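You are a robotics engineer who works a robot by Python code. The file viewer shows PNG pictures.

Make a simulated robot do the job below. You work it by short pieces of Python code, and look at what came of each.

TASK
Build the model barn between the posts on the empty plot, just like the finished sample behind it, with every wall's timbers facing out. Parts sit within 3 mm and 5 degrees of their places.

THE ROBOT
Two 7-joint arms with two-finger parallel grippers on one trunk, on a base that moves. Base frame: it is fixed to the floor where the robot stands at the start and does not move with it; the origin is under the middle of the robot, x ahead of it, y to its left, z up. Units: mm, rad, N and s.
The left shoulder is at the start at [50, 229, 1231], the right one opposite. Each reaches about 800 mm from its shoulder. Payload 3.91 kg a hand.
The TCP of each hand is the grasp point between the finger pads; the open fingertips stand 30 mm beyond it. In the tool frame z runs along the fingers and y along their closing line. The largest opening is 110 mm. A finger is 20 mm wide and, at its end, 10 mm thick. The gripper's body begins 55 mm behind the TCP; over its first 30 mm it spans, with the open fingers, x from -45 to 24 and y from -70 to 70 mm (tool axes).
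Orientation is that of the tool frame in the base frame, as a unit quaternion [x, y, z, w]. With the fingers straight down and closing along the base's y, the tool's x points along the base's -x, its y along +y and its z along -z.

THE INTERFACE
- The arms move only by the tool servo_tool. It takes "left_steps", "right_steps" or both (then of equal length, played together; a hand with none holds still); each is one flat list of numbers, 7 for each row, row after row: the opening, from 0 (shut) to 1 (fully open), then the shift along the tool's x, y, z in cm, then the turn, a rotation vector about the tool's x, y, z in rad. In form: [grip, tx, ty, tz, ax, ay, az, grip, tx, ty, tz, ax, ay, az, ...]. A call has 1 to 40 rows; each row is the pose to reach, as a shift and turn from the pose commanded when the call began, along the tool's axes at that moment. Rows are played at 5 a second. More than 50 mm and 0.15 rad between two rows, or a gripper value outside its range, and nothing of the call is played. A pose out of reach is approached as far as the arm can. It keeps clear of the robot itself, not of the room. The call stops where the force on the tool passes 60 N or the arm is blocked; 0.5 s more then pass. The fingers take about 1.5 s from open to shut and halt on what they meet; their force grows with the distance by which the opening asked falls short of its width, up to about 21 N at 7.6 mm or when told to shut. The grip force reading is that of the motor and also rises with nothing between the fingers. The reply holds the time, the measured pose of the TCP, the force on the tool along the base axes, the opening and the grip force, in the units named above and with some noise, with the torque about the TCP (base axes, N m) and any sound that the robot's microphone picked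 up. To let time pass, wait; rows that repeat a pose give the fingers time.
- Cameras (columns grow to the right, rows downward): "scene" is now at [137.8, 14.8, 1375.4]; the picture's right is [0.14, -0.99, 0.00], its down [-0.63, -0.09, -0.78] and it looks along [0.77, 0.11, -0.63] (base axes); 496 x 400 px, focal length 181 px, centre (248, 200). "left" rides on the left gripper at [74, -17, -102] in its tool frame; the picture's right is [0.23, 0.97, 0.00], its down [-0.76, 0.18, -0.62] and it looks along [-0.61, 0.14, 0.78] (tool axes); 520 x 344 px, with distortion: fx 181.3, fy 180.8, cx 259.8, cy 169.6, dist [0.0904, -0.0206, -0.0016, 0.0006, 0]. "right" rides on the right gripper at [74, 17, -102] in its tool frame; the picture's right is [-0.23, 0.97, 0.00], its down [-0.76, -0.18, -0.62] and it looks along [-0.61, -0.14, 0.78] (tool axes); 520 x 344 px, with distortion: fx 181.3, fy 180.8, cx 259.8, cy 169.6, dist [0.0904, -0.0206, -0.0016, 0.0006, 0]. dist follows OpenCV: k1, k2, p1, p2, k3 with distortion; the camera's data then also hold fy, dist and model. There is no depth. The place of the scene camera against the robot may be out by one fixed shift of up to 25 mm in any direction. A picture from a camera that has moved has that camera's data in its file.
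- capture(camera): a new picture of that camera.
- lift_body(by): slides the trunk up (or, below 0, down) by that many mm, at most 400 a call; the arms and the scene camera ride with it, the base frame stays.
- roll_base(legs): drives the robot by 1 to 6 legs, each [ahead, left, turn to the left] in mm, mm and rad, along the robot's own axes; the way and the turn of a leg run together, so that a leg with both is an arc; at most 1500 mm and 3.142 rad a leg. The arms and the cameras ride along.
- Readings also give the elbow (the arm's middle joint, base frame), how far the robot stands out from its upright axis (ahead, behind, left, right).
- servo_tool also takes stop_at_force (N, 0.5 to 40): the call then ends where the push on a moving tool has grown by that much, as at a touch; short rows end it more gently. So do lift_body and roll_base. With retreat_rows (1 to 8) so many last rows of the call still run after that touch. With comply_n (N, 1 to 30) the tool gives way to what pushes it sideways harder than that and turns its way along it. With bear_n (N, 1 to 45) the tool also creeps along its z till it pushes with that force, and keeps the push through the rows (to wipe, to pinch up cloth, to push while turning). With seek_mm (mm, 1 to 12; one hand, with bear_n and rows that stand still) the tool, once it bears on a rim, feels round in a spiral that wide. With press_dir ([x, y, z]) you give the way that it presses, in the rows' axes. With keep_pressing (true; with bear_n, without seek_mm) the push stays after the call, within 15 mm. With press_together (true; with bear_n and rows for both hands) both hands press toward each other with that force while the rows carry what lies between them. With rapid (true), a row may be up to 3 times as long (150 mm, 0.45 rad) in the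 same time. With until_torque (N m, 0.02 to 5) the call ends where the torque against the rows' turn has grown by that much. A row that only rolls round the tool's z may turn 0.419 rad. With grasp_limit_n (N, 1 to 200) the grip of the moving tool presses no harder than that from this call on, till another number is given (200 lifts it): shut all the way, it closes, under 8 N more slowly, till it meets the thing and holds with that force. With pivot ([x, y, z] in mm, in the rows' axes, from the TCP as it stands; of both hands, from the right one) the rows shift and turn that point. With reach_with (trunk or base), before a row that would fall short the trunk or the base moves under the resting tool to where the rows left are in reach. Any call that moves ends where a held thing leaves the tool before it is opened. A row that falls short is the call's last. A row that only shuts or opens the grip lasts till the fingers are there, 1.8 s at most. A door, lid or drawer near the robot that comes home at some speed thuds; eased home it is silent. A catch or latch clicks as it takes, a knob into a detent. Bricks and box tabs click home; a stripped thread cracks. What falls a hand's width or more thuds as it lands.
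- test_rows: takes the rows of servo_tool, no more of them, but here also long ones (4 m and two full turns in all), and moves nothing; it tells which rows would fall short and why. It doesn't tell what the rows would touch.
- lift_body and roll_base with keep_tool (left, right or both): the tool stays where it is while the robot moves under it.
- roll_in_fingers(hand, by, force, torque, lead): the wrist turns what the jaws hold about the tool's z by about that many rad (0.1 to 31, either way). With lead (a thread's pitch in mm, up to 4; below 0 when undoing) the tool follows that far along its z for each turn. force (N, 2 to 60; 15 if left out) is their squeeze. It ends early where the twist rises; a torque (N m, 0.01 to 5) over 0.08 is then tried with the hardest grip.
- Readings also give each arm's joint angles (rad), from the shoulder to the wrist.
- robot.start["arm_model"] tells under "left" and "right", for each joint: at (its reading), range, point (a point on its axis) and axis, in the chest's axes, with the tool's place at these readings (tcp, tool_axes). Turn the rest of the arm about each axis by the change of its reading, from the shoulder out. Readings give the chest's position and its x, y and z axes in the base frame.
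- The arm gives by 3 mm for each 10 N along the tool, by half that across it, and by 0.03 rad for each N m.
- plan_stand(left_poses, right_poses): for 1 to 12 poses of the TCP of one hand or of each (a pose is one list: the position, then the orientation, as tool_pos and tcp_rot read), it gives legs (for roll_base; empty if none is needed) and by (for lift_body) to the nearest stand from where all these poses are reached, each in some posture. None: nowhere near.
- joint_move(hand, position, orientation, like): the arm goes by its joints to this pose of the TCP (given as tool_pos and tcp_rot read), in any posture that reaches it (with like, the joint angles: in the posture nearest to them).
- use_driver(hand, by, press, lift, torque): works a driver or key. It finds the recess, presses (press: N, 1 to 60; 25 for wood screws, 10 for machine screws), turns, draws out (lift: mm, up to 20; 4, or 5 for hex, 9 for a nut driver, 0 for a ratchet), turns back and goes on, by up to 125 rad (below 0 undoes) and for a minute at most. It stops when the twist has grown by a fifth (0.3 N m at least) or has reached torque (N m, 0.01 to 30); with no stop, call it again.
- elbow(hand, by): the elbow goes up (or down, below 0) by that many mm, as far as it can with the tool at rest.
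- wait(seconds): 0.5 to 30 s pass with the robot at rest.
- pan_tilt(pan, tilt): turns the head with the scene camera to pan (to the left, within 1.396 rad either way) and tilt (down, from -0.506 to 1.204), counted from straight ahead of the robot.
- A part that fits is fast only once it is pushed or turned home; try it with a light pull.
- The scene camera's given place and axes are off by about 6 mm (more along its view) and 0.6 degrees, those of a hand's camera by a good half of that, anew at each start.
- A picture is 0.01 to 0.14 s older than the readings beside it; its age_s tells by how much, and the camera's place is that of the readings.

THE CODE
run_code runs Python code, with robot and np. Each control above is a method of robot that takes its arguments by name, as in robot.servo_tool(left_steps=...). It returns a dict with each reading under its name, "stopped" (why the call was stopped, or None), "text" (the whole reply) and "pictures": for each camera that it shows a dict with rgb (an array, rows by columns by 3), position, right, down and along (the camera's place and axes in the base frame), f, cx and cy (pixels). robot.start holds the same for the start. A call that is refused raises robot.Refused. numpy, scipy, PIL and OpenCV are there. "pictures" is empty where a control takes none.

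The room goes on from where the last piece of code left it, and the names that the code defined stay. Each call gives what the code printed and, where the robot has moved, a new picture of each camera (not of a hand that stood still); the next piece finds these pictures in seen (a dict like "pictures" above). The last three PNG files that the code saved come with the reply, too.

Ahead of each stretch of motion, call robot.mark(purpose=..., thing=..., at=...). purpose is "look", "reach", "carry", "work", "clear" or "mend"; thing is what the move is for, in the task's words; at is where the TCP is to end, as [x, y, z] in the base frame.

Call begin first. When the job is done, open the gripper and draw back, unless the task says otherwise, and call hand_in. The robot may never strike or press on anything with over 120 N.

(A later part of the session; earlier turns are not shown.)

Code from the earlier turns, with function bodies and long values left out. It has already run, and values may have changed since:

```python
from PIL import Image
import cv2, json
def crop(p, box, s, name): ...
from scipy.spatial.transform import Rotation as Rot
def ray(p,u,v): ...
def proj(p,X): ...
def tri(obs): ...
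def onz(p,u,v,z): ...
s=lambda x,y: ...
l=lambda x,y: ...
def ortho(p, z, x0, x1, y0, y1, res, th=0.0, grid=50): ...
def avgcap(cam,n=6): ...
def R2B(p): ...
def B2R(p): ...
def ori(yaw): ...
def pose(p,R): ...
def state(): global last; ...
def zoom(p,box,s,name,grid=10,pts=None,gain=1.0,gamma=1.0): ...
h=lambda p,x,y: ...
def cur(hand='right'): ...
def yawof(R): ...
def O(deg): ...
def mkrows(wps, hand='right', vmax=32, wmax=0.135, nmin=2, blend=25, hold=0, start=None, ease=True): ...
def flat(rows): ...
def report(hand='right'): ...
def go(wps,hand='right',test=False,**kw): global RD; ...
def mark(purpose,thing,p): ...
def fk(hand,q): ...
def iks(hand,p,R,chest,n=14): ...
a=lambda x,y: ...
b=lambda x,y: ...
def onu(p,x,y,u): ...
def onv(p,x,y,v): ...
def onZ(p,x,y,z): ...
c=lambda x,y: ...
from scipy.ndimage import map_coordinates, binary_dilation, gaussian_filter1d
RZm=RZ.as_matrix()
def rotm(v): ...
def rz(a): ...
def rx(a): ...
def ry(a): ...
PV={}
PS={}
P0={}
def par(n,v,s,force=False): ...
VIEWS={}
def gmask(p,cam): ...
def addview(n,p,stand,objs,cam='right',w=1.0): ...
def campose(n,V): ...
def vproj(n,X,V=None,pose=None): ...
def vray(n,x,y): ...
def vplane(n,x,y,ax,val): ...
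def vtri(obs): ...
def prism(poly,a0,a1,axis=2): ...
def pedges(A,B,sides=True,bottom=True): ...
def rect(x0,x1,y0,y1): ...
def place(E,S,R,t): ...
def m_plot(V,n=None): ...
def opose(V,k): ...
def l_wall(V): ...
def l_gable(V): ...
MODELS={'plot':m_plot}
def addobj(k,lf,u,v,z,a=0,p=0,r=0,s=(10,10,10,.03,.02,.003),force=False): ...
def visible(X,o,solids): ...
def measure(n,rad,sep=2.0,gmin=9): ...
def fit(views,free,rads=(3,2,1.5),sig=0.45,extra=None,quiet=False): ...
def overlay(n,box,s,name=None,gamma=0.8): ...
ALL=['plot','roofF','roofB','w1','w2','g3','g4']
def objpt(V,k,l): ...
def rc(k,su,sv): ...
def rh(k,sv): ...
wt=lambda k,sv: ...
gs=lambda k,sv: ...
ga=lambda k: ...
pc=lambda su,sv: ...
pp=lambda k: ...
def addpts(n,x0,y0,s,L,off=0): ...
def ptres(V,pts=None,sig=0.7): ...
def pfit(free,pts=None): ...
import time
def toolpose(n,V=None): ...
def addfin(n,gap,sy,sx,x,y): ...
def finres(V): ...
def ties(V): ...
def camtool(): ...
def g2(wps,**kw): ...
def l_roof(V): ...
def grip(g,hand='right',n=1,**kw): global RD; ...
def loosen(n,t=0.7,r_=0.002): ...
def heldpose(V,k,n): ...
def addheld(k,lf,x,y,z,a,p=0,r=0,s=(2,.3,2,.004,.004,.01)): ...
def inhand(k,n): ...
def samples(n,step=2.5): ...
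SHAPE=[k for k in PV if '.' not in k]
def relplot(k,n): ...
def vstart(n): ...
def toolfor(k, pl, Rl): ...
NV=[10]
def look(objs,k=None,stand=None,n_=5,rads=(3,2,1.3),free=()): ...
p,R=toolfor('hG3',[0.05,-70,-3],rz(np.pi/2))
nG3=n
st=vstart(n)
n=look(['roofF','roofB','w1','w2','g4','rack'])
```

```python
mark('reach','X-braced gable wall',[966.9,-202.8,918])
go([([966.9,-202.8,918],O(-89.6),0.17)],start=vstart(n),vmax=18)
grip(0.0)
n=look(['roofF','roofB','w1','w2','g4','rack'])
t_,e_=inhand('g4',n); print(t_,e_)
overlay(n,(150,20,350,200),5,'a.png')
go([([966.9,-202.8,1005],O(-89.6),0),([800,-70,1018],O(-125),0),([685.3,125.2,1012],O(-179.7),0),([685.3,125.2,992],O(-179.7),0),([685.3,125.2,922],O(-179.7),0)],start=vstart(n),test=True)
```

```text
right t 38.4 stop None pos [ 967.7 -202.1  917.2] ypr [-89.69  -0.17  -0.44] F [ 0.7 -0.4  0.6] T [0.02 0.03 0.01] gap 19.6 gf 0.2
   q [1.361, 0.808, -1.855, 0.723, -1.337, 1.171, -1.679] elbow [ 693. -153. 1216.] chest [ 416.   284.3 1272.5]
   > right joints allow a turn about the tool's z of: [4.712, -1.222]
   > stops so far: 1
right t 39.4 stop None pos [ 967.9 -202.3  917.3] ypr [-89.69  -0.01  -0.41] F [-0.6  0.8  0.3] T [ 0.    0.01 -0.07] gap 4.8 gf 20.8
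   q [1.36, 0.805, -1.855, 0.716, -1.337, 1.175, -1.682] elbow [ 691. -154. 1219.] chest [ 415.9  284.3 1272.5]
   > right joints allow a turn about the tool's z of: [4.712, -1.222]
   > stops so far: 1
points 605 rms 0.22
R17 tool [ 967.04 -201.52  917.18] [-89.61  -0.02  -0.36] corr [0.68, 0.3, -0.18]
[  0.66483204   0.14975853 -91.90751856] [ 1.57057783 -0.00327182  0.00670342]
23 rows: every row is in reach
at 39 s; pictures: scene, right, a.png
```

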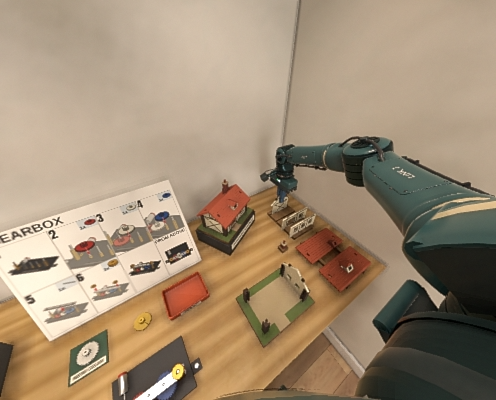

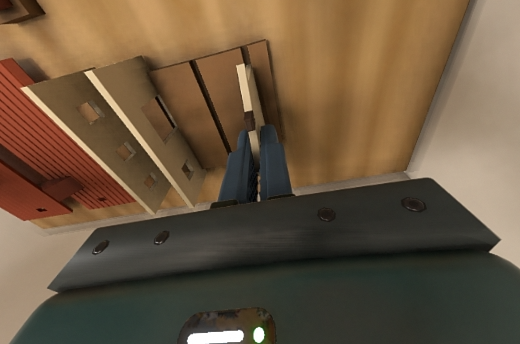

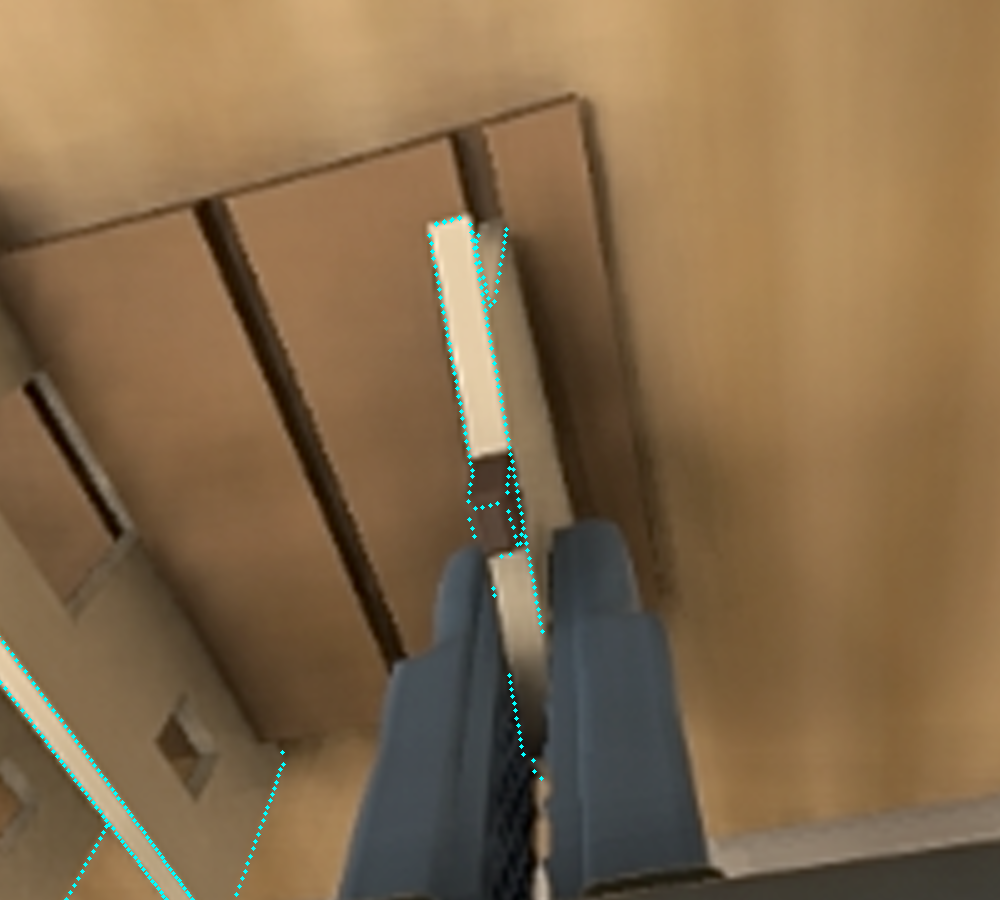

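```python
nG4a=n
addheld('hG4',l_gable,t_[0],0,t_[2],np.pi/2,0,e_[2],s=(.7,.4,1.5,.004,.004,.006))
VIEWS[n]['objs']=['roofF','roofB','w1','w2','rack','hG4']
addobj('gR',l_gable,PV['plot.u']+70*PV['plot.a'],PV['plot.v']-70,PV['plot.z'],a=np.pi/2+PV['plot.a'],s=(1,.5,.3,.006,.01,.003))
p,R=toolfor('hG4',[0,70,70],rz(-np.pi/2)); print(p,yawof(R))
wp=[([967,-201.6,1010],O(-89.6),0),([820,-60,1040],O(-125),0),([728,82,1036],O(-163),0),(p+[0,0,14],R,0),(p,R,0)]
go(wp,start=vstart(n),vmax=26,blend=20,test=True)
mark('carry','X-braced gable wall',p)
go(wp,start=vstart(n),vmax=26,blend=20)
n=look(['plot','gR','roofF','roofB','hG4'],'hG4')
overlay(n,(170,0,470,200),4,'a.png'); zoom(VIEWS[n]['p'],(225,30,275,90),18,'b.png',gamma=0.6)
```

```text
[686.62334788 125.25764771 991.19143192] [-179.69    0.38   -0.  ]
25 rows: every row is in reach
right t 44.7 stop None pos [688.1 123.5 991.5] ypr [-179.68    0.42    0.3 ] F [ 0.3 -0.3  0.3] T [ 0.    0.   -0.03] gap 4.8 gf 21.1
   q [1.6, 0.862, -1.99, 2.443, -1.862, 1.299, 1.62] elbow [ 683. -164. 1268.] chest [ 415.2  284.3 1268.1]
   > right joints allow a turn about the tool's z of: [1.396, -4.712]
   > stops so far: 1
points 618 rms 0.34
R18 tool [687.08 125.25 991.17] [-179.78    0.27    0.3 ] corr [0.1, -0.85, -0.28]
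  held in plot [ 0.64 70.48 69.98] [-90.1    0.3    0.11]
at 45 s; pictures: scene, right, a.png, b.png
```

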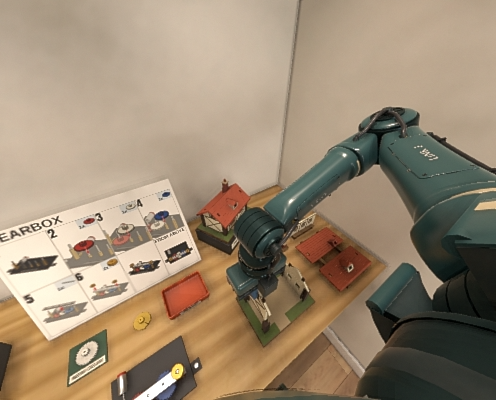

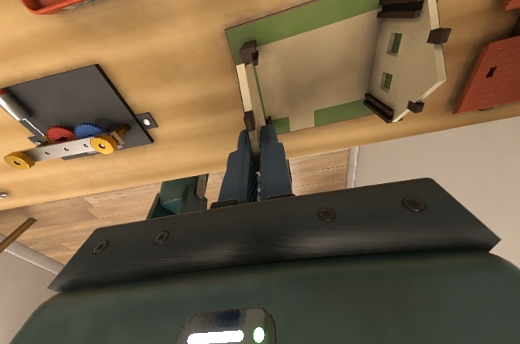

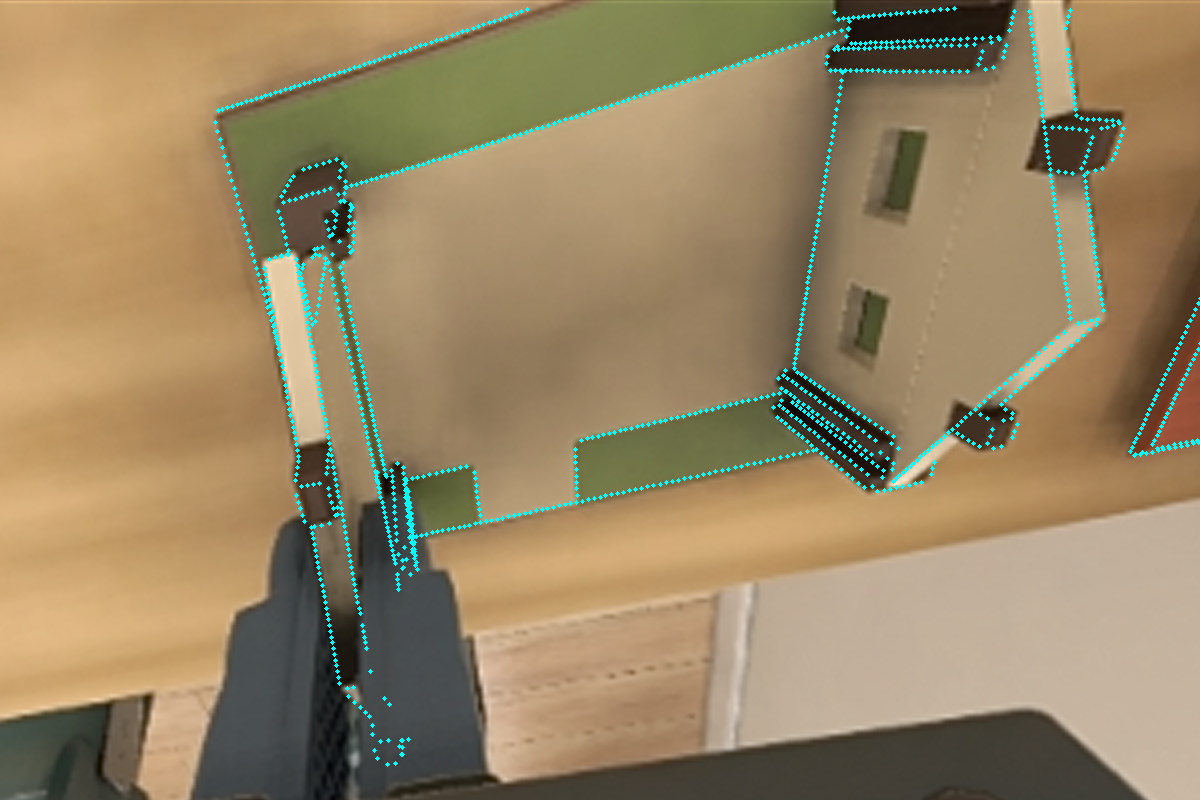

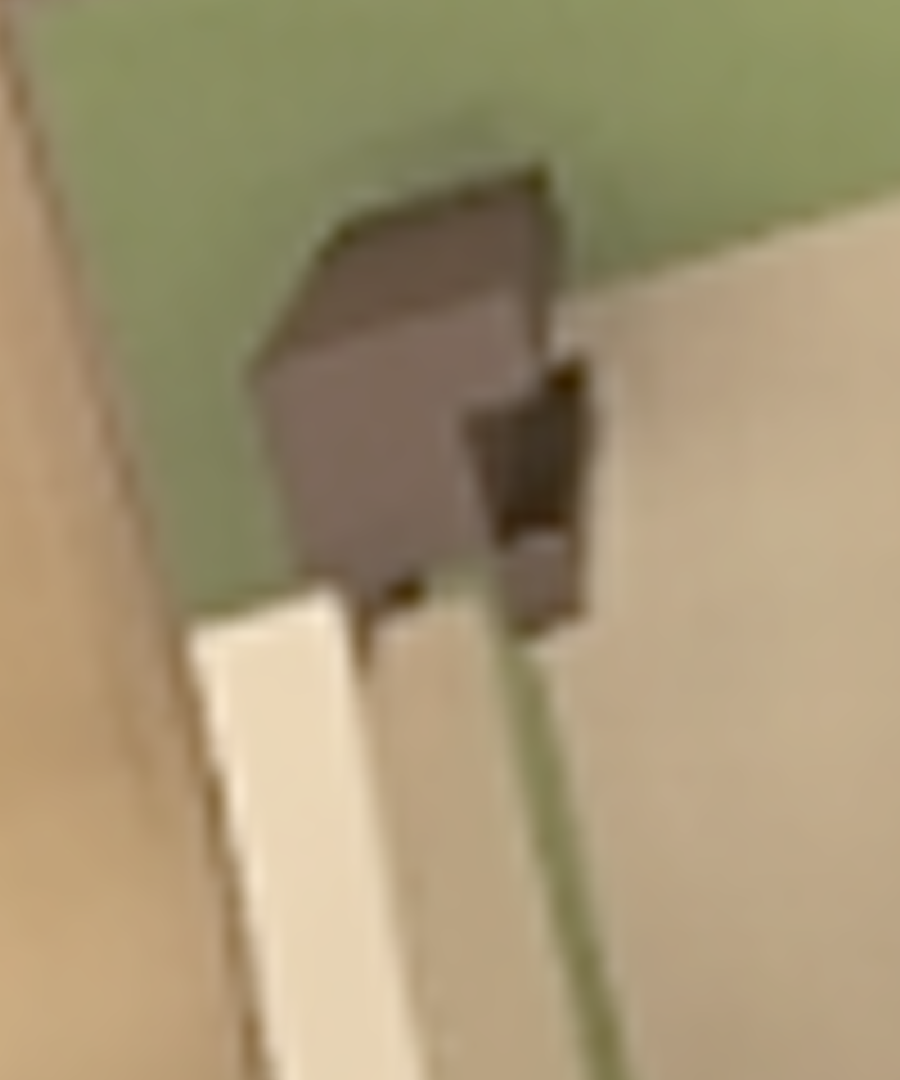

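```python
def gmask(p,cam):
    im=p['rgb'].astype(float); m=np.zeros(im.shape[:2],np.uint8)
    if cam=='right': cv2.fillPoly(m,[np.array([(0,344),(0,300),(45,286),(98,221),(180,208),(330,186),(432,174),(505,236),(520,250),(520,344)])],1)
    b=(im[...,2]>im[...,0]-2)&(im[...,2]>35); b[:100]=False
    return binary_dilation((m>0)|b,iterations=3)
VIEWS[n]['mask']=gmask(VIEWS[n]['p'],'right')
VIEWS[nG3]['objs']=['plot','roofF','roofB','hG3']
for k in ('gabH','gabHs','gabHa','pegZ','wallH'): PV[k]+=1.2; P0[k]=PV[k]
for k in ('w1','w2','g3','g4','hG3','hG4'): PV[k+'.z']-=1.2; P0[k+'.z']=PV[k+'.z']
USE=['R3','R4','R5a','R5','R6','R7','R8','R9','R10','R12','R15','R16','R17','R18']
def ties2(V):
    R,t=heldpose(V,'hG3','R15'); return np.r_[ties(V),(t[2]-V['plot.z'])/0.3,(V['gR.z']-V['plot.z'])/0.1]
PS['gR.z']=3
FREE=SHAPE+[k+'.' for k in ALL+USE+['right','sB','fin','hG3','hG4','gR']]
t0=time.time(); fit(USE,FREE,rads=(1.6,1.3),extra=ties2); print(time.time()-t0)
print(relplot('hG4',n), relplot('hG3','R14'))
overlay(n,(350,0,470,140),8,'a.png')
```

```text
points 8386 rms 0.22
plot.u 685.79(0.32), plot.v 55.54(0.28), plot.z 830.52(0.76), plot.a 0.0054(0.0013), hu 44.9956(0.0560), hv 69.9819(0.0764), postH 62.23(0.19), postA 6.95(0.03), grooveW 5.52(0.11), grooveB 3.05(0.12), plU 68.14(0.12), plV 95.02(0.14), flU 45.09(0.07), flV 70.21(0.12), pa 2.01(0.15), pb 38.13(0.19), wallL 66.51(0.18), wallH 61.59(0.55), T 5.06(0.04), gabL 41.22(0.25), gabH 61.62(0.74), gabW 51.91(0.21), gabHs 61.40(0.58), gabHa 102.16(0.60), pegY 25.82(0.18), pegW 6.91(0.29), pegZ 90.70(0.62), pegT 4.81(0.18), rfV 84.91(0.14), rfT 6.12(0.09), hoX 8.59(0.17), hoL 10.80(0.31), hoY 69.97(0.15), hoW 6.15(0.20), roofF.u 633.56(0.34), roofF.v -204.91(0.36), roofF.z 840.30(0.77), roofF.a 0.0061(0.0015), roofF.p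 0.0051(0.0013), roofF.r -0.0007(0.0012), roofB.u 741.54(0.32), roofB.v -204.05(0.35), roofB.z 840.60(0.76), roofB.a 3.1476(0.0016), roofB.p 0.0050(0.0014), roofB.r -0.0009(0.0012), w1.u 831.94(0.44), w1.v -203.59(0.37), w1.z 825.21(0.86), w1.a 0.0080(0.0020), w1.p 0.0044(0.0060), w1.r -0.0016(0.0018), w2.u 876.78(0.45), w2.v -203.29(0.39), w2.z 825.23(0.88), w2.a 0.0063(0.0020), w2.p 0.0047(0.0056), w2.r 0.0001(0.0022), g3.u 921.90(0.47), g3.v -203.05(0.48), g3.z 825.24(0.87), g3.a 0.0055(0.0034), g3.p 0.0005(0.0040), g3.r 0.0002(0.0028), g4.u 967.17(0.39), g4.v -202.82(0.48), g4.z 825.15(0.86), g4.a 0.0063(0.0021), g4.p -0.0036(0.0025), g4.r 0.0004(0.0026), right.tx 0.03(0.18), right.rx -0.0031(0.0009), right.ty 1.50(0.46), right.ry -0.0023(0.0010), right.tz 7.47(0.62), right.rz -0.0022(0.0009), right.f -0.08(0.20), sB.tx -0.06(0.66), sB.ty 0.55(0.64), sB.tz 0.02(0.34), sB.rz -0.0001(0.0012), rfS 5.10(0.07), fin.z 29.11(0.62), fin.x 9.67(0.08), fin.g 0.94(0.15), fin.x0 -0.00(0.28), rfE 36.49(0.12), hG3.u 0.82(0.42), hG3.v -0.04(0.19), hG3.z -93.63(0.76), hG3.a 1.5713(0.0029), hG3.p 0.0005(0.0022), hG3.r 0.0075(0.0043), hG4.u 0.78(0.43), hG4.v 0.04(0.19), hG4.z -92.86(0.93), hG4.a 1.5714(0.0030), hG4.p -0.0007(0.0022), hG4.r 0.0080(0.0050), gR.u 686.35(0.44), gR.v -15.01(0.33), gR.z 830.53(0.76), gR.a 1.5765(0.0041), gR.p 0.0108(0.0049), gR.r 0.0004(0.0027)
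28.816545486450195
(array([ 0.12, 70.22, 68.22]), array([-90.01,   0.29,   0.11])) (array([  0.12, -70.4 ,  52.27]), array([89.99,  0.02,  0.29]))
at 45 s; pictures: a.png
```

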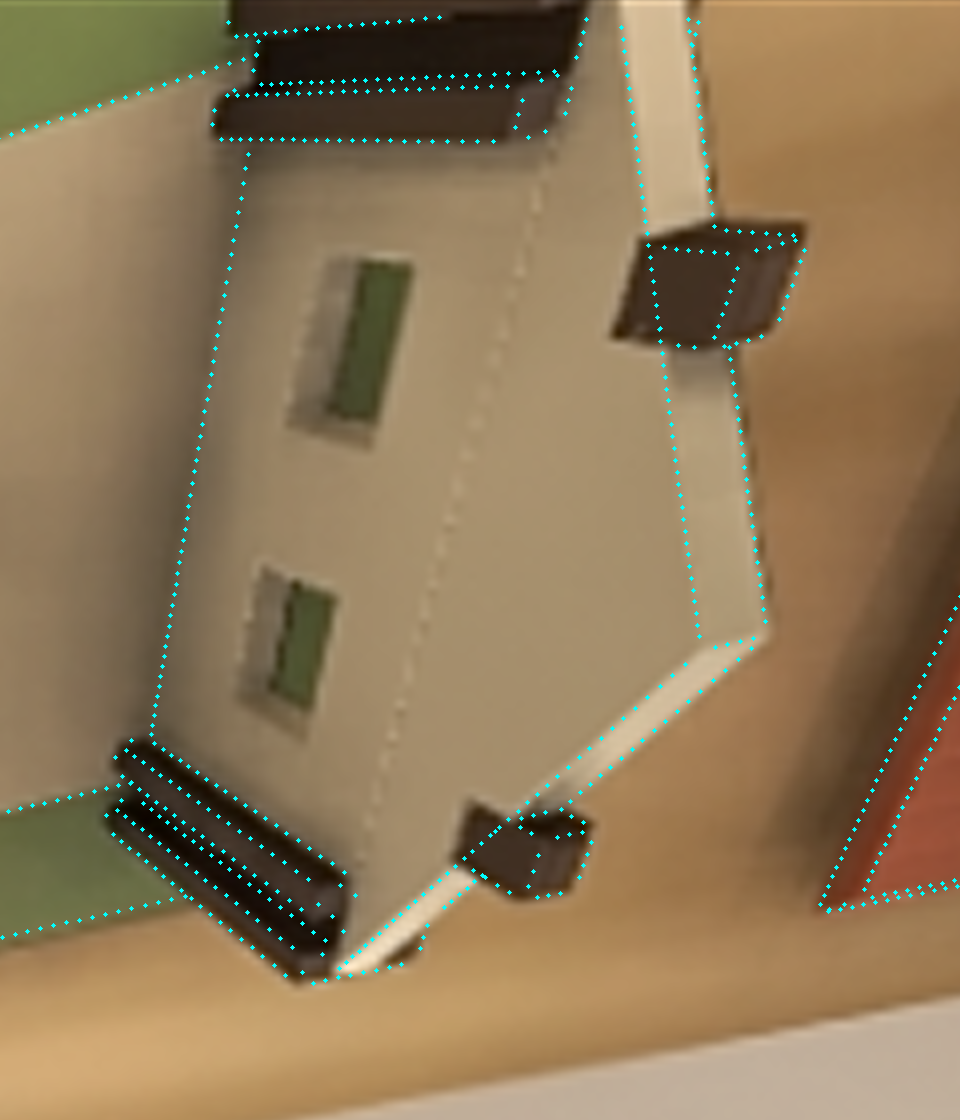

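```python
p1,R=toolfor('hG4',[0,70,64.5],rz(-np.pi/2)); p,R=toolfor('hG4',[0,70,53],rz(-np.pi/2))
mark('carry','X-braced gable wall',p)
go([(p1,R,0),(p,R,0)],start=vstart(n),vmax=2.0,blend=1,ease=False,stop_at_force=4)
n=look(['plot','gR','roofF','roofB','hG4'],'hG4')
zoom(VIEWS[n]['p'],(225,30,275,90),18,'b.png',gamma=0.6)
```

```text
right t 46.8 stop None pos [688.1 123.9 975.4] ypr [-179.68    0.58   -0.02] F [ 0.5  0.2 -0.2] T [ 0.   -0.02 -0.01] gap 4.8 gf 21.0
   q [1.559, 0.845, -2.012, 2.417, -1.911, 1.285, 1.627] elbow [ 688. -163. 1258.] chest [ 415.2  284.3 1268.1]
   > right joints allow a turn about the tool's z of: [1.396, -4.712]
   > stops so far: 1
points 571 rms 0.26
R19 tool [686.74 125.67 975.32] [-179.69    0.6    -0.06] corr [0.19, -0.77, -0.44]
  held in plot [-0.42 69.99 51.96] [-89.97  -0.1   -0.14]
at 47 s; pictures: scene, right, b.png
```

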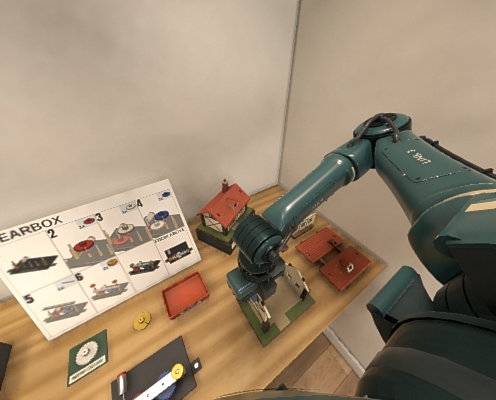

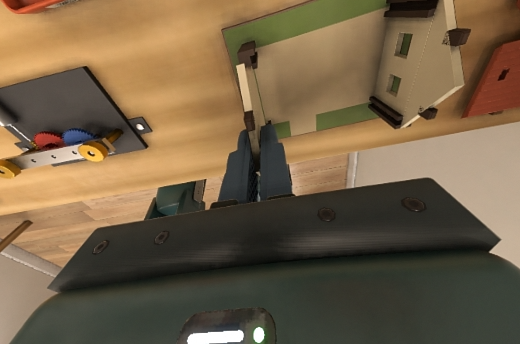

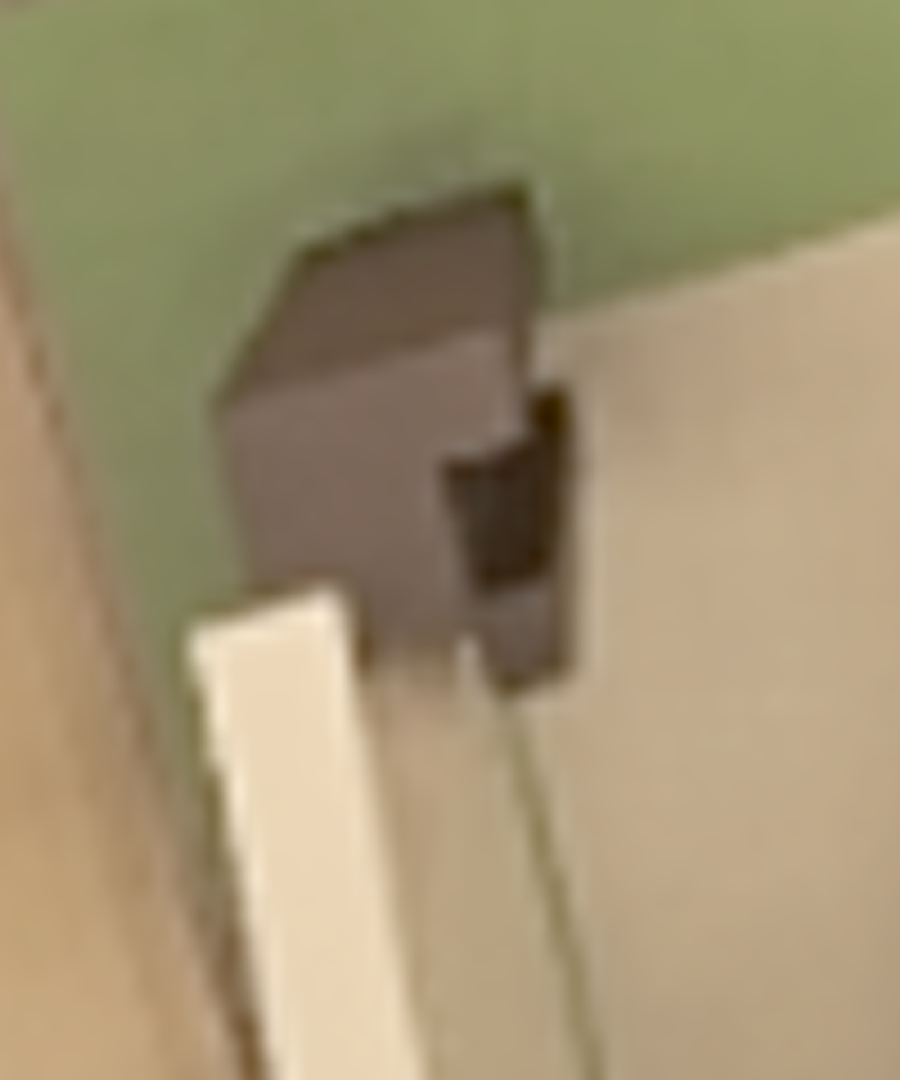

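```python
p,R=toolfor('hG4',[0,70,-3],rz(-np.pi/2))
mark('carry','X-braced gable wall',p)
go([(p,R,0)],start=vstart(n),vmax=4.5,ease=False,stop_at_force=6)
n=look(['plot','gR','roofF','roofB','hG4'],'hG4'); nG4=n
overlay(n,(170,0,520,200),3.6,'a.png')
```

```text
right t 50.2 stop stopped in row 13 (right hand): the force on the tool changed by as much as was asked; the commanded pose now lies on the row's line, as far along as the tool got pos [688.2 123.3 923.7] ypr [-179.68    0.36   -0.06] F [1.  0.3 1.4] T [ 0.01  0.02 -0.04] gap 4.8 gf 21.0
   q [1.436, 0.803, -2.091, 2.327, -2.082, 1.208, 1.646] elbow [ 696. -156. 1227.] chest [ 416.5  283.6 1269.1]
   > right joints allow a turn about the tool's z of: [1.571, -4.887]
   > stops so far: 1
   > stopped in row 13 (right hand): the force on the tool changed by as much as was asked; the commanded pose now lies on the row's line, as far along as the tool got
points 574 rms 0.26
R20 tool [687.01 125.49 923.32] [-179.71    0.3     0.03] corr [0.37, -0.76, -0.68]
  held in plot [ 0.34 69.95 -0.06] [-89.99  -0.01   0.16]
at 50 s; pictures: scene, right, a.png
```

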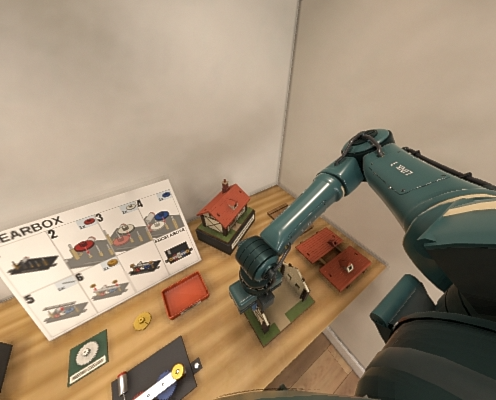

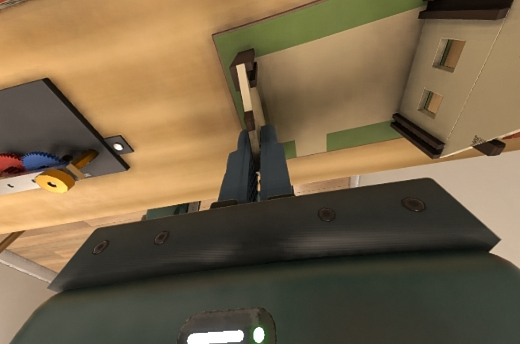

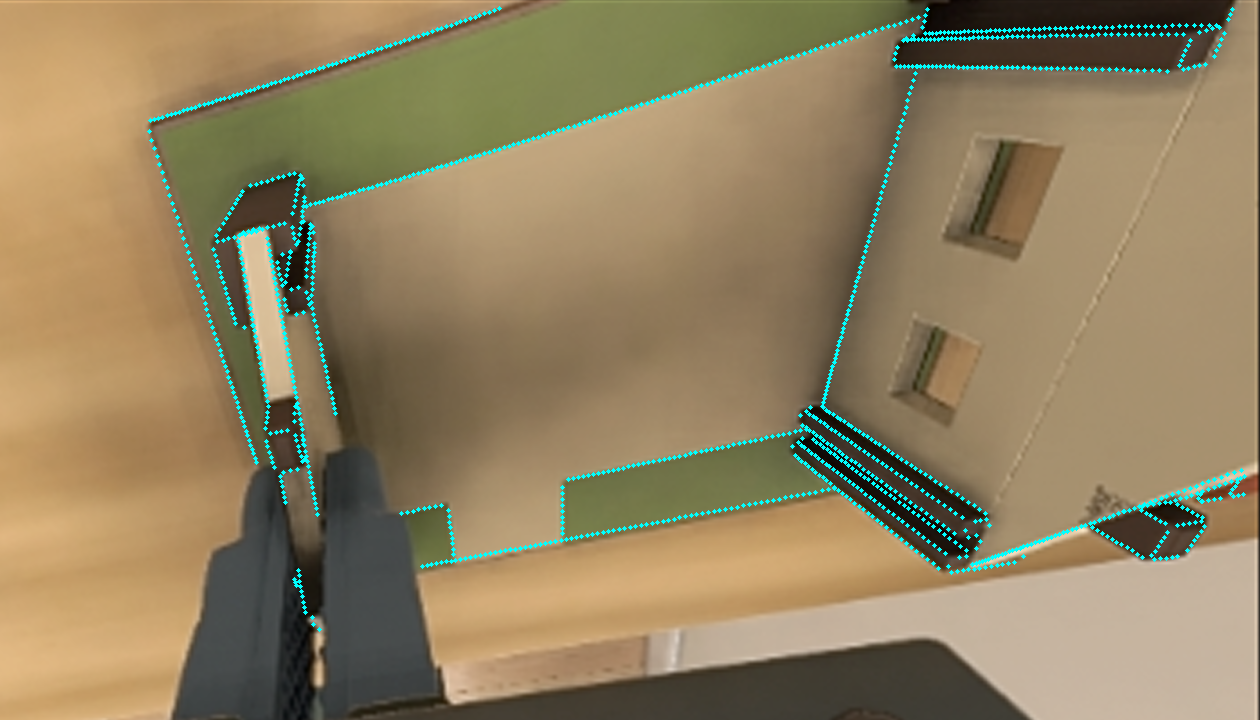

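```python
mark('clear','X-braced gable wall',[686,125,990])
grip(0.2)
addobj('gL',l_gable,PV['plot.u']-70*PV['plot.a'],PV['plot.v']+70,PV['plot.z'],a=-np.pi/2+PV['plot.a'],s=(1,.5,.3,.006,.01,.003))
st=vstart(n)
wp=[(st[0]+[0,0,68],st[1],0.2),([790,-40,990],O(-125),0.2),([832.2,-203.6,955],O(-89.6),0.2),([832.2,-203.6,930],O(-89.6),0.2)]
go(wp,start=st,vmax=30,blend=20,test=True)
mark('reach','three-window wall',wp[-1][0])
go(wp,start=st,vmax=30,blend=20)
n=look(['roofF','roofB','w1','w2','rack'])
overlay(n,(0,0,400,210),3.2,'a.png')
go([([832.2,-203.6,882],O(-89.6),0.2),([832.2,-203.6,975],O(-89.6),0),([810,-60,985],O(-180),0),([775,40,985],O(-255),0),([730.8,55.8,985],O(-269.7),0),([730.8,55.8,888],O(-269.7),0)],start=vstart(n),test=True)
```

```text
right t 50.8 stop None pos [687.1 121.8 923.5] ypr [-179.79    0.36   -0.06] F [ 0.3 -0.9  0.4] T [-0.01  0.03 -0.03] gap 21.7 gf 0.0
   q [1.438, 0.81, -2.091, 2.327, -2.082, 1.206, 1.642] elbow [ 693. -153. 1232.] chest [ 416.4  283.5 1269.2]
   > right joints allow a turn about the tool's z of: [1.571, -4.887]
   > stops so far: 1
19 rows: every row is in reach
right t 54.9 stop None pos [ 832.1 -206.7  931.4] ypr [-89.69  -0.13  -0.19] F [-0.1  0.1  0.5] T [ 0.02 -0.02 -0.02] gap 21.7 gf 0.2
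   q [1.602, 1.302, -2.107, 1.504, -1.529, 1.065, -1.379] elbow [ 570. -239. 1264.] chest [ 417.5  283.8 1272.9]
   > right joints allow a turn about the tool's z of: [4.363, -1.571]
   > stops so far: 1
points 625 rms 0.21
R21 tool [ 832.27 -204.8   930.97] [-89.52  -0.21  -0.16] corr [-0.05, -0.76, -0.08]
34 rows: right hand would fall short: row 30, 31, 32, 33, 34 (row 30: joint 3, 7 at its end (1 is at the shoulder); short by 2.0 mm and 0.314 rad; another posture of the arm reaches the last pose; with reach_with the robot looks for a place from which the rows are in reach)
at 55 s; pictures: scene, right, a.png
```

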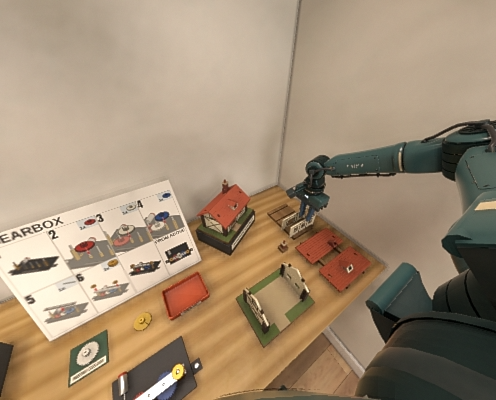

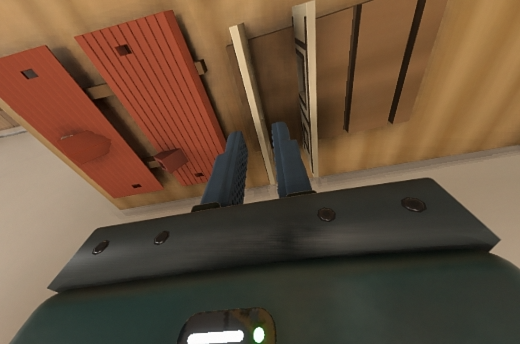

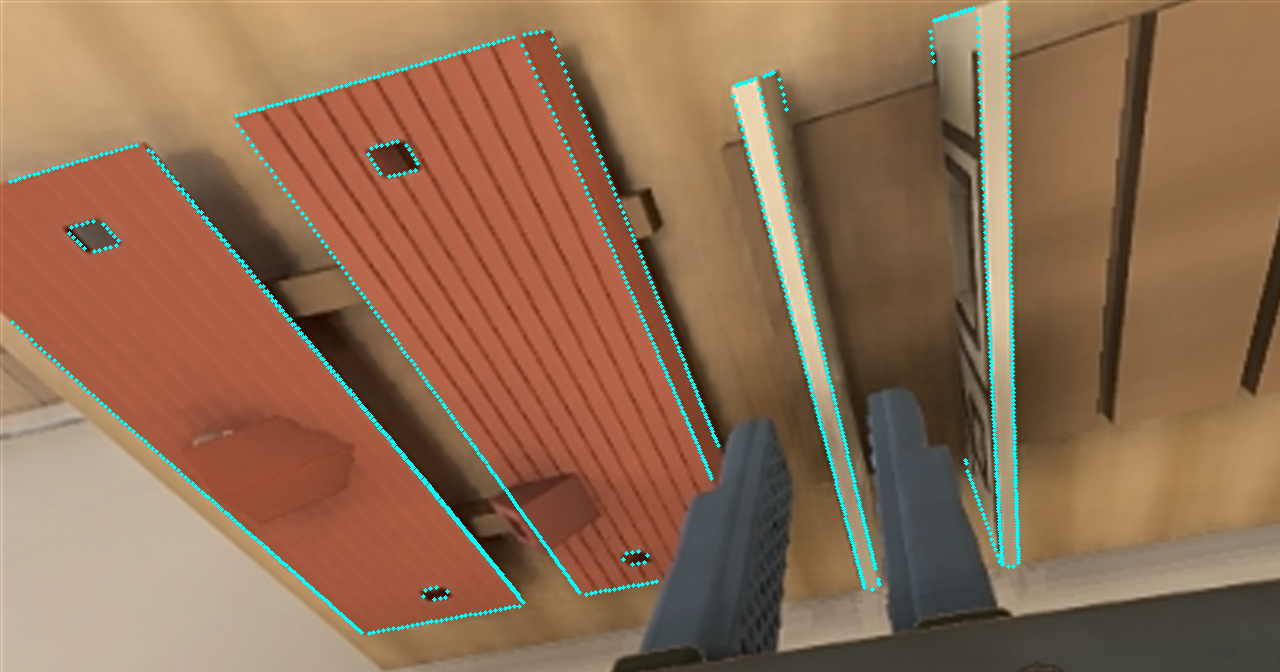

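```python
mark('reach','three-window wall',[832.2,-203.6,882])
go([([832.2,-203.6,882],O(-89.55),0.17)],start=vstart(n),vmax=18)
grip(0.0)
n=look(['roofF','roofB','w1','w2','rack']); nW1a=n
t_,e_=inhand('w1',n); print(t_,e_)
overlay(n,(150,0,350,200),5,'a.png')
```

```text
right t 56.3 stop None pos [ 833.  -203.8  882.4] ypr [-89.62   0.16   0.03] F [ 0.5 -0.6 -0.2] T [-0.   -0.01 -0.01] gap 18.6 gf 0.0
   q [1.47, 1.222, -2.117, 1.408, -1.492, 0.935, -1.398] elbow [ 590. -229. 1248.] chest [ 417.3  283.9 1272.9]
   > right joints allow a turn about the tool's z of: [4.363, -1.571]
   > stops so far: 1
right t 57.1 stop None pos [ 833.  -203.7  882.5] ypr [-89.62   0.16   0.03] F [0.3 0.1 0.6] T [ 0.03 -0.03  0.04] gap 4.8 gf 21.4
   q [1.47, 1.222, -2.117, 1.408, -1.492, 0.935, -1.398] elbow [ 590. -229. 1248.] chest [ 417.3  283.9 1272.9]
   > right joints allow a turn about the tool's z of: [4.363, -1.571]
   > stops so far: 1
points 479 rms 0.23
R22 tool [ 832.17 -201.77  882.38] [-89.63  -0.01   0.05] corr [0.53, 0.85, 0.44]
[  1.85694696  -0.25241071 -57.16810236] [ 1.57233038  0.00457477 -0.00244664]
at 57 s; pictures: scene, right, a.png
```

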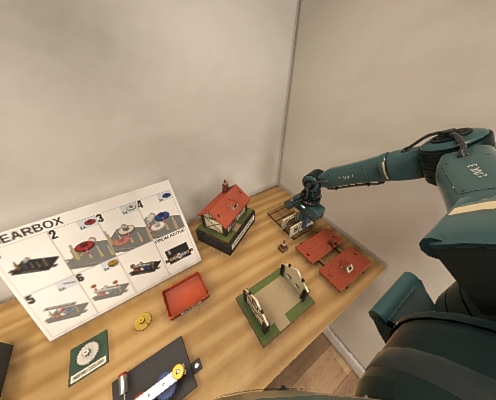

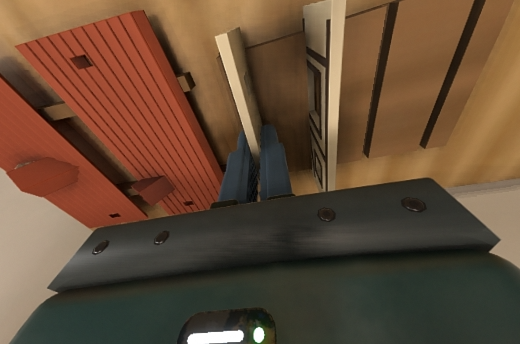

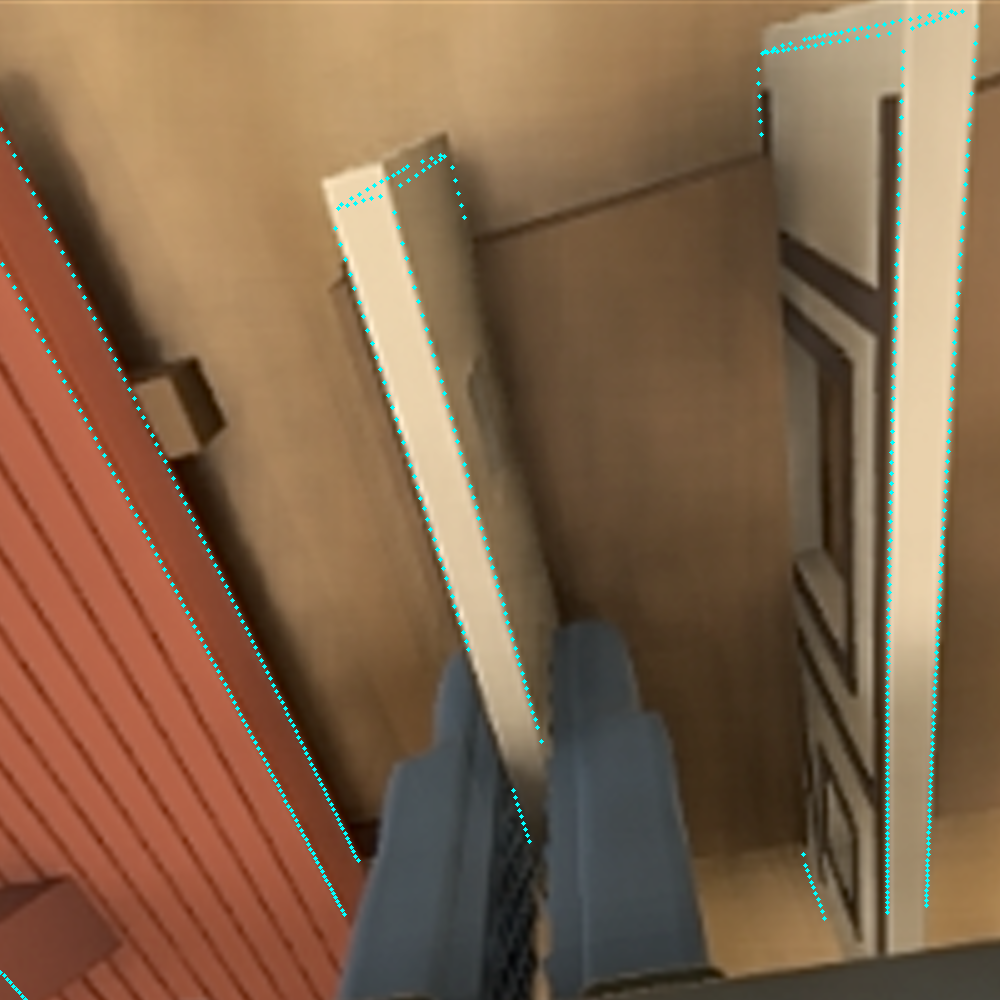

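```python
def refit(n,init=(0,0,0),rads=(3,2,1.3),free=()):
    for k,x in zip('xyz',init): PV[n+'.t'+k]=x; PV[n+'.r'+k]=0
    fit([n],[n+'.']+list(free),rads=rads,quiet=not free)
    R,t=toolpose(n); print(n,'tool',t.round(2),yawof(Rot.from_matrix(RZm@R)),'corr',[round(PV[n+'.t'+a_],2) for a_ in 'xyz'])
refit(n,(0,-1.5,0))
t_,e_=inhand('w1',n); print(t_,e_)
overlay(n,(0,0,360,230),3.6,'a.png')
```

```text
points 507 rms 0.24
R22 tool [ 832.2  -203.26  882.4 ] [-89.6   -0.01   0.  ] corr [0.52, -0.55, 0.4]
[  0.32458783  -0.27101363 -57.18701973] [ 1.57183297  0.00455636 -0.00167387]
at 57 s; pictures: a.png
```

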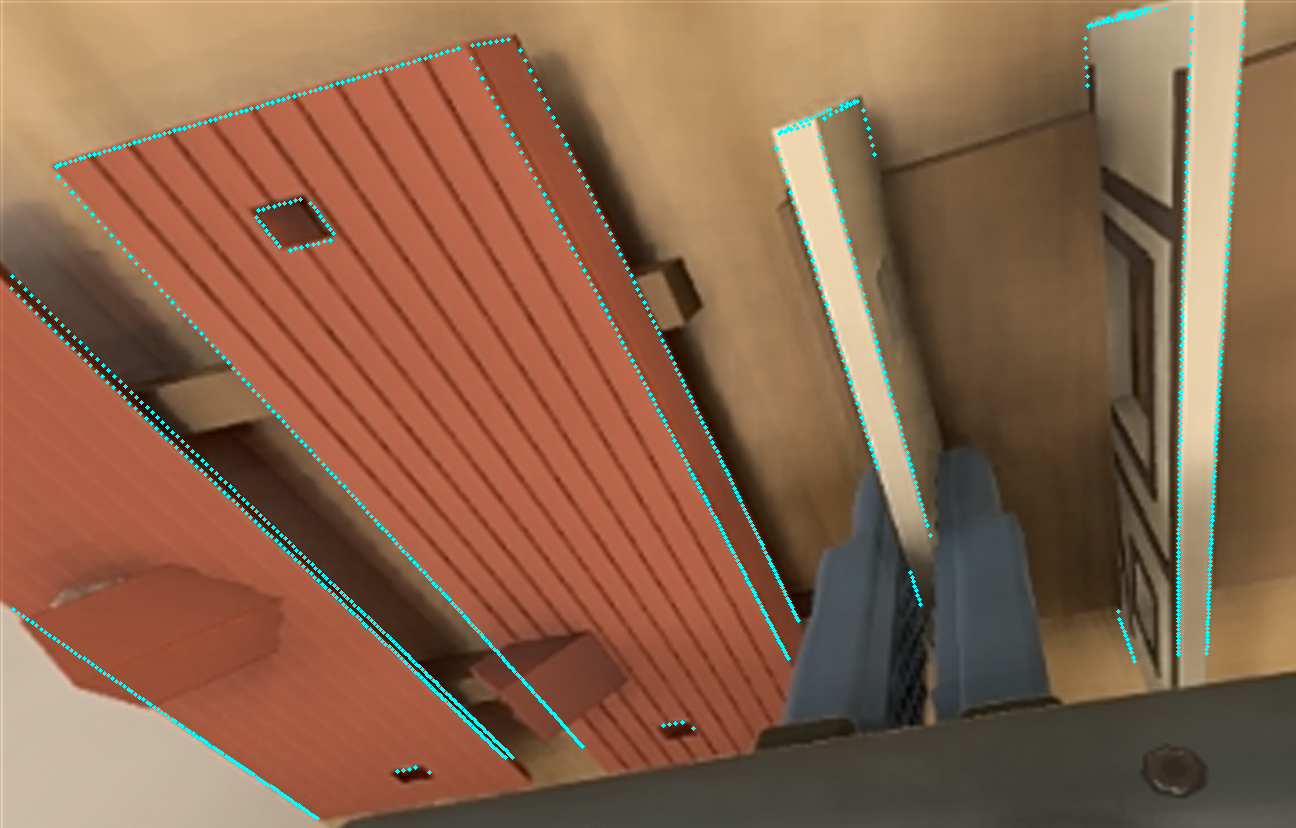

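```python
from scipy.ndimage import gaussian_filter
def coarse(n,span=2.5):
    v=VIEWS[n]; S_=[s_ for s_ in samples(n) if not s_['k'].startswith('h')]
    if not S_: return
    X=[];N=[]
    for s_ in S_:
        E=MODELS[s_['k']](PV,n)[0]; X.append(E[s_['I'],0]+(E[s_['I'],1]-E[s_['I'],0])*s_['T'][:,None]); N.append(np.stack([-s_['tg'][:,1],s_['tg'][:,0]],1))
    X=np.concatenate(X);N=np.concatenate(N)
    gx=gaussian_filter(v['img'],(1,1,0),order=(0,1,0)); gy=gaussian_filter(v['img'],(1,1,0),order=(1,0,0)); o,R=campose(n,PV); best=(-1,None)
    g=np.arange(-span,span+.01,.5)
    for dx in g:
        for dy in g:
            for dz_ in (-1.5,-.75,0,.75,1.5):
                uv=vproj(n,X,PV,(o+[dx,dy,dz_],R)).round().astype(int); i=uv[:,1].clip(0,343); j=uv[:,0].clip(0,519)
                sc=np.minimum(np.linalg.norm(gx[i,j]*N[:,:1]+gy[i,j]*N[:,1:],axis=1),25).mean()
                if sc>best[0]: best=(sc,(dx,dy,dz_))
    for k,x in zip('xyz',best[1]): PV[n+'.t'+k]+=x
def look(objs,k=None,stand=None,n_=5,rads=(2.5,1.8,1.3),free=(),span=2.5):
    NV[0]+=1; n='R%d'%NV[0]; addview(n,avgcap('right',n_),stand,objs,w=0.5); loosen(n,1.0); coarse(n,span)
    fit([n],[n+'.']+list(free),rads=rads,quiet=not free)
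    R,t=toolpose(n); print(n,'tool',t.round(2),yawof(Rot.from_matrix(RZm@R)),'corr',[round(PV[n+'.t'+a_],2) for a_ in 'xyz'])
    if k: print('  held in plot',*relplot(k,n))
    return n
addheld('hW1',l_wall,t_[0],0,t_[2],np.pi/2,0,e_[2],s=(.8,.3,.7,.003,.003,.004))
VIEWS[n]['objs']=['roofF','roofB','w2','rack','hW1']
fit([n],[n+'.','hW1.'],rads=(2,1.3))
mark('carry','three-window wall',[767,-203,975])
go([([832.2,-203.3,975],O(-89.6),0)],start=vstart(n),vmax=26)
RD=robot.roll_base(legs=[[-65,0,0]]); report()
n=look(['roofF','roofB','w2','rack','hW1'],stand='sC',free=['sC.'],span=4)
overlay(n,(40,0,440,220),3.2,'a.png')
```

```text
points 561 rms 0.21
hW1.u 0.73(0.48), hW1.v -0.03(0.19), hW1.z -57.25(0.64), hW1.a 1.5711(0.0023), hW1.p -0.0003(0.0026), hW1.r -0.0014(0.0039)
right t 58.8 stop None pos [ 832.9 -204.1  974.6] ypr [-89.62   0.16   0.03] F [ 0.4  0.6 -0.1] T [-0.   -0.01  0.  ] gap 4.8 gf 21.1
   q [1.656, 1.356, -2.018, 1.564, -1.55, 1.208, -1.368] elbow [ 555. -242. 1271.] chest [ 417.3  283.9 1272.9]
   > right joints allow a turn about the tool's z of: [4.363, -1.571]
   > stops so far: 1
right t 60.2 stop None pos [ 765.3 -203.8  974.3] ypr [-89.62   0.16   0.03] F [-0.3  0.6  0.3] T [ 0.02  0.02 -0.01] gap 4.8 gf 21.0
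   q [1.655, 1.356, -2.019, 1.564, -1.548, 1.208, -1.37] elbow [ 487. -243. 1271.] chest [ 349.3  284.5 1272.2]
   > stops so far: 1
points 642 rms 0.23
sC.tx 0.39(0.88), sC.ty -0.23(0.87), sC.tz -0.04(0.37), sC.rz -0.0004(0.0017)
R23 tool [ 765.6 -203.9  974.2] [-89.58  -0.09   0.  ] corr [0.17, -0.1, -0.23]
at 60 s; pictures: scene, right, left, a.png
```

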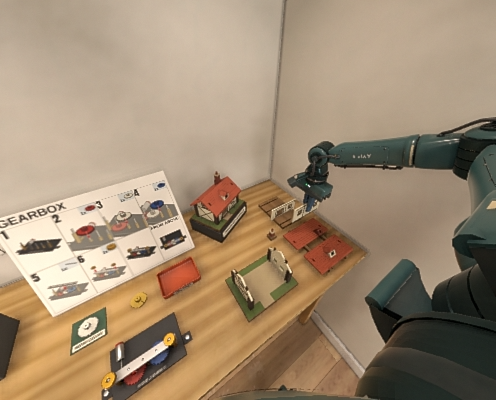

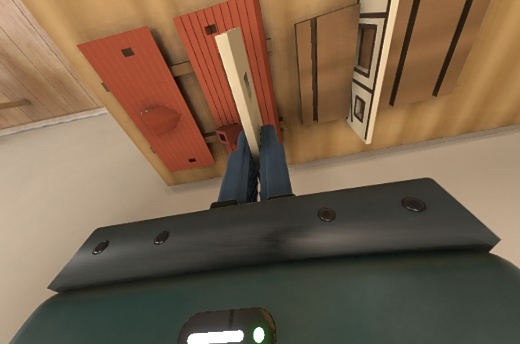

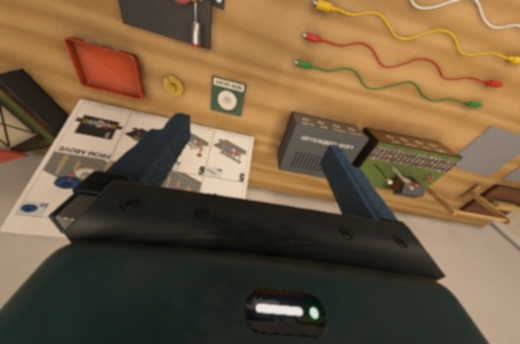

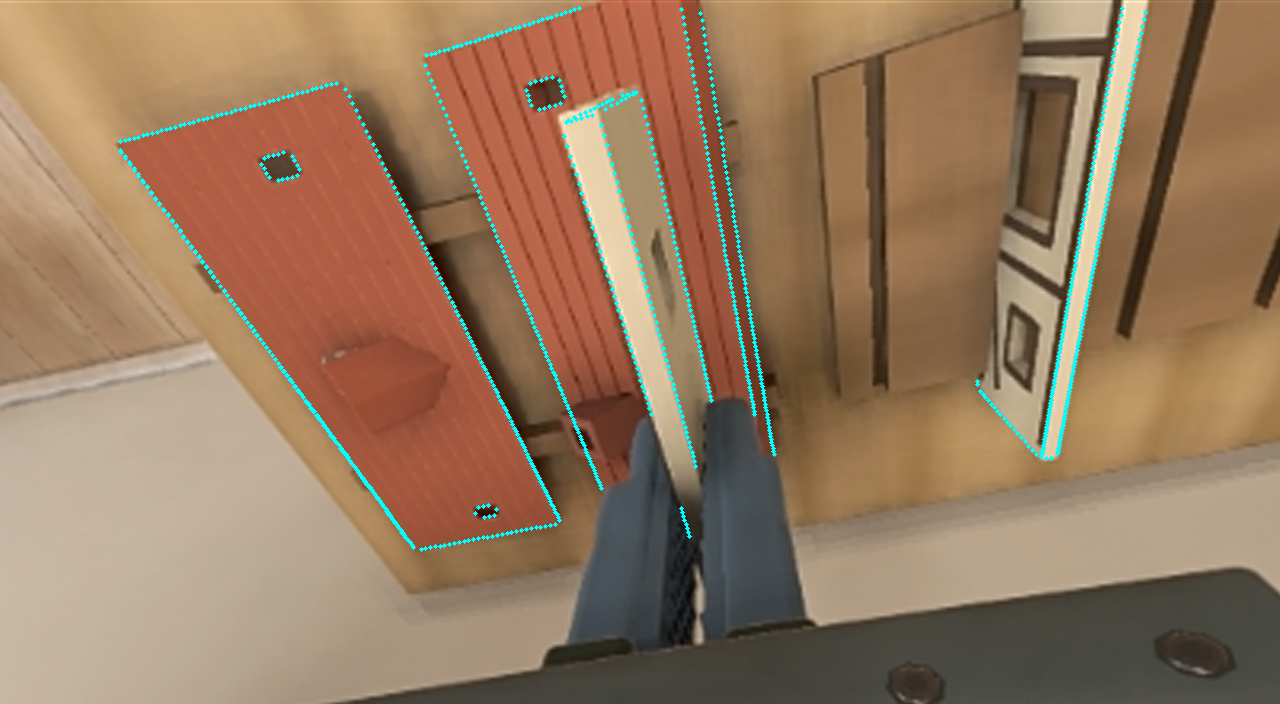

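```python
Image.fromarray(np.hstack([zoom(VIEWS[n]['p'],(208,20,248,60),14,None),overlay(n,(208,20,248,60),14)])).save('a.png')
R_,t0_=heldpose(PV,'hW1',n)
for l_ in [(-2.5,PV['wallL'],PV['wallH']),(2.5,PV['wallL'],PV['wallH']),(2.5,PV['wallL'],0)]: print(((vproj(n,R_@l_+t0_)-[208,20])*14).round(0))
p,R=toolfor('hW1',[45,0,76],rz(np.pi)); print(p,yawof(R))
wpW1=[([800,-100,1000],O(-160),0),([770,30,1005],O(-250),0),(p+[0,0,25],R,0),(p,R,0)]
go(wpW1+[(p-[0,0,78],R,0)],start=vstart(n),vmax=26,blend=20,test=True)
```

```text
[[ 98. 262.]]
[[262. 214.]]
[[444. 114.]]
[730.74515447  55.13629713 963.77781384] [90.29 -0.02 -0.08]
31 rows: right hand would fall short: row 26, 27, 28, 29, 30, 31 (row 26: joint 7 at its end (1 is at the shoulder); short by 2.0 mm and 0.559 rad; another posture of the arm reaches the last pose; with reach_with the robot looks for a place from which the rows are in reach)
at 60 s; pictures: scene, a.png
```

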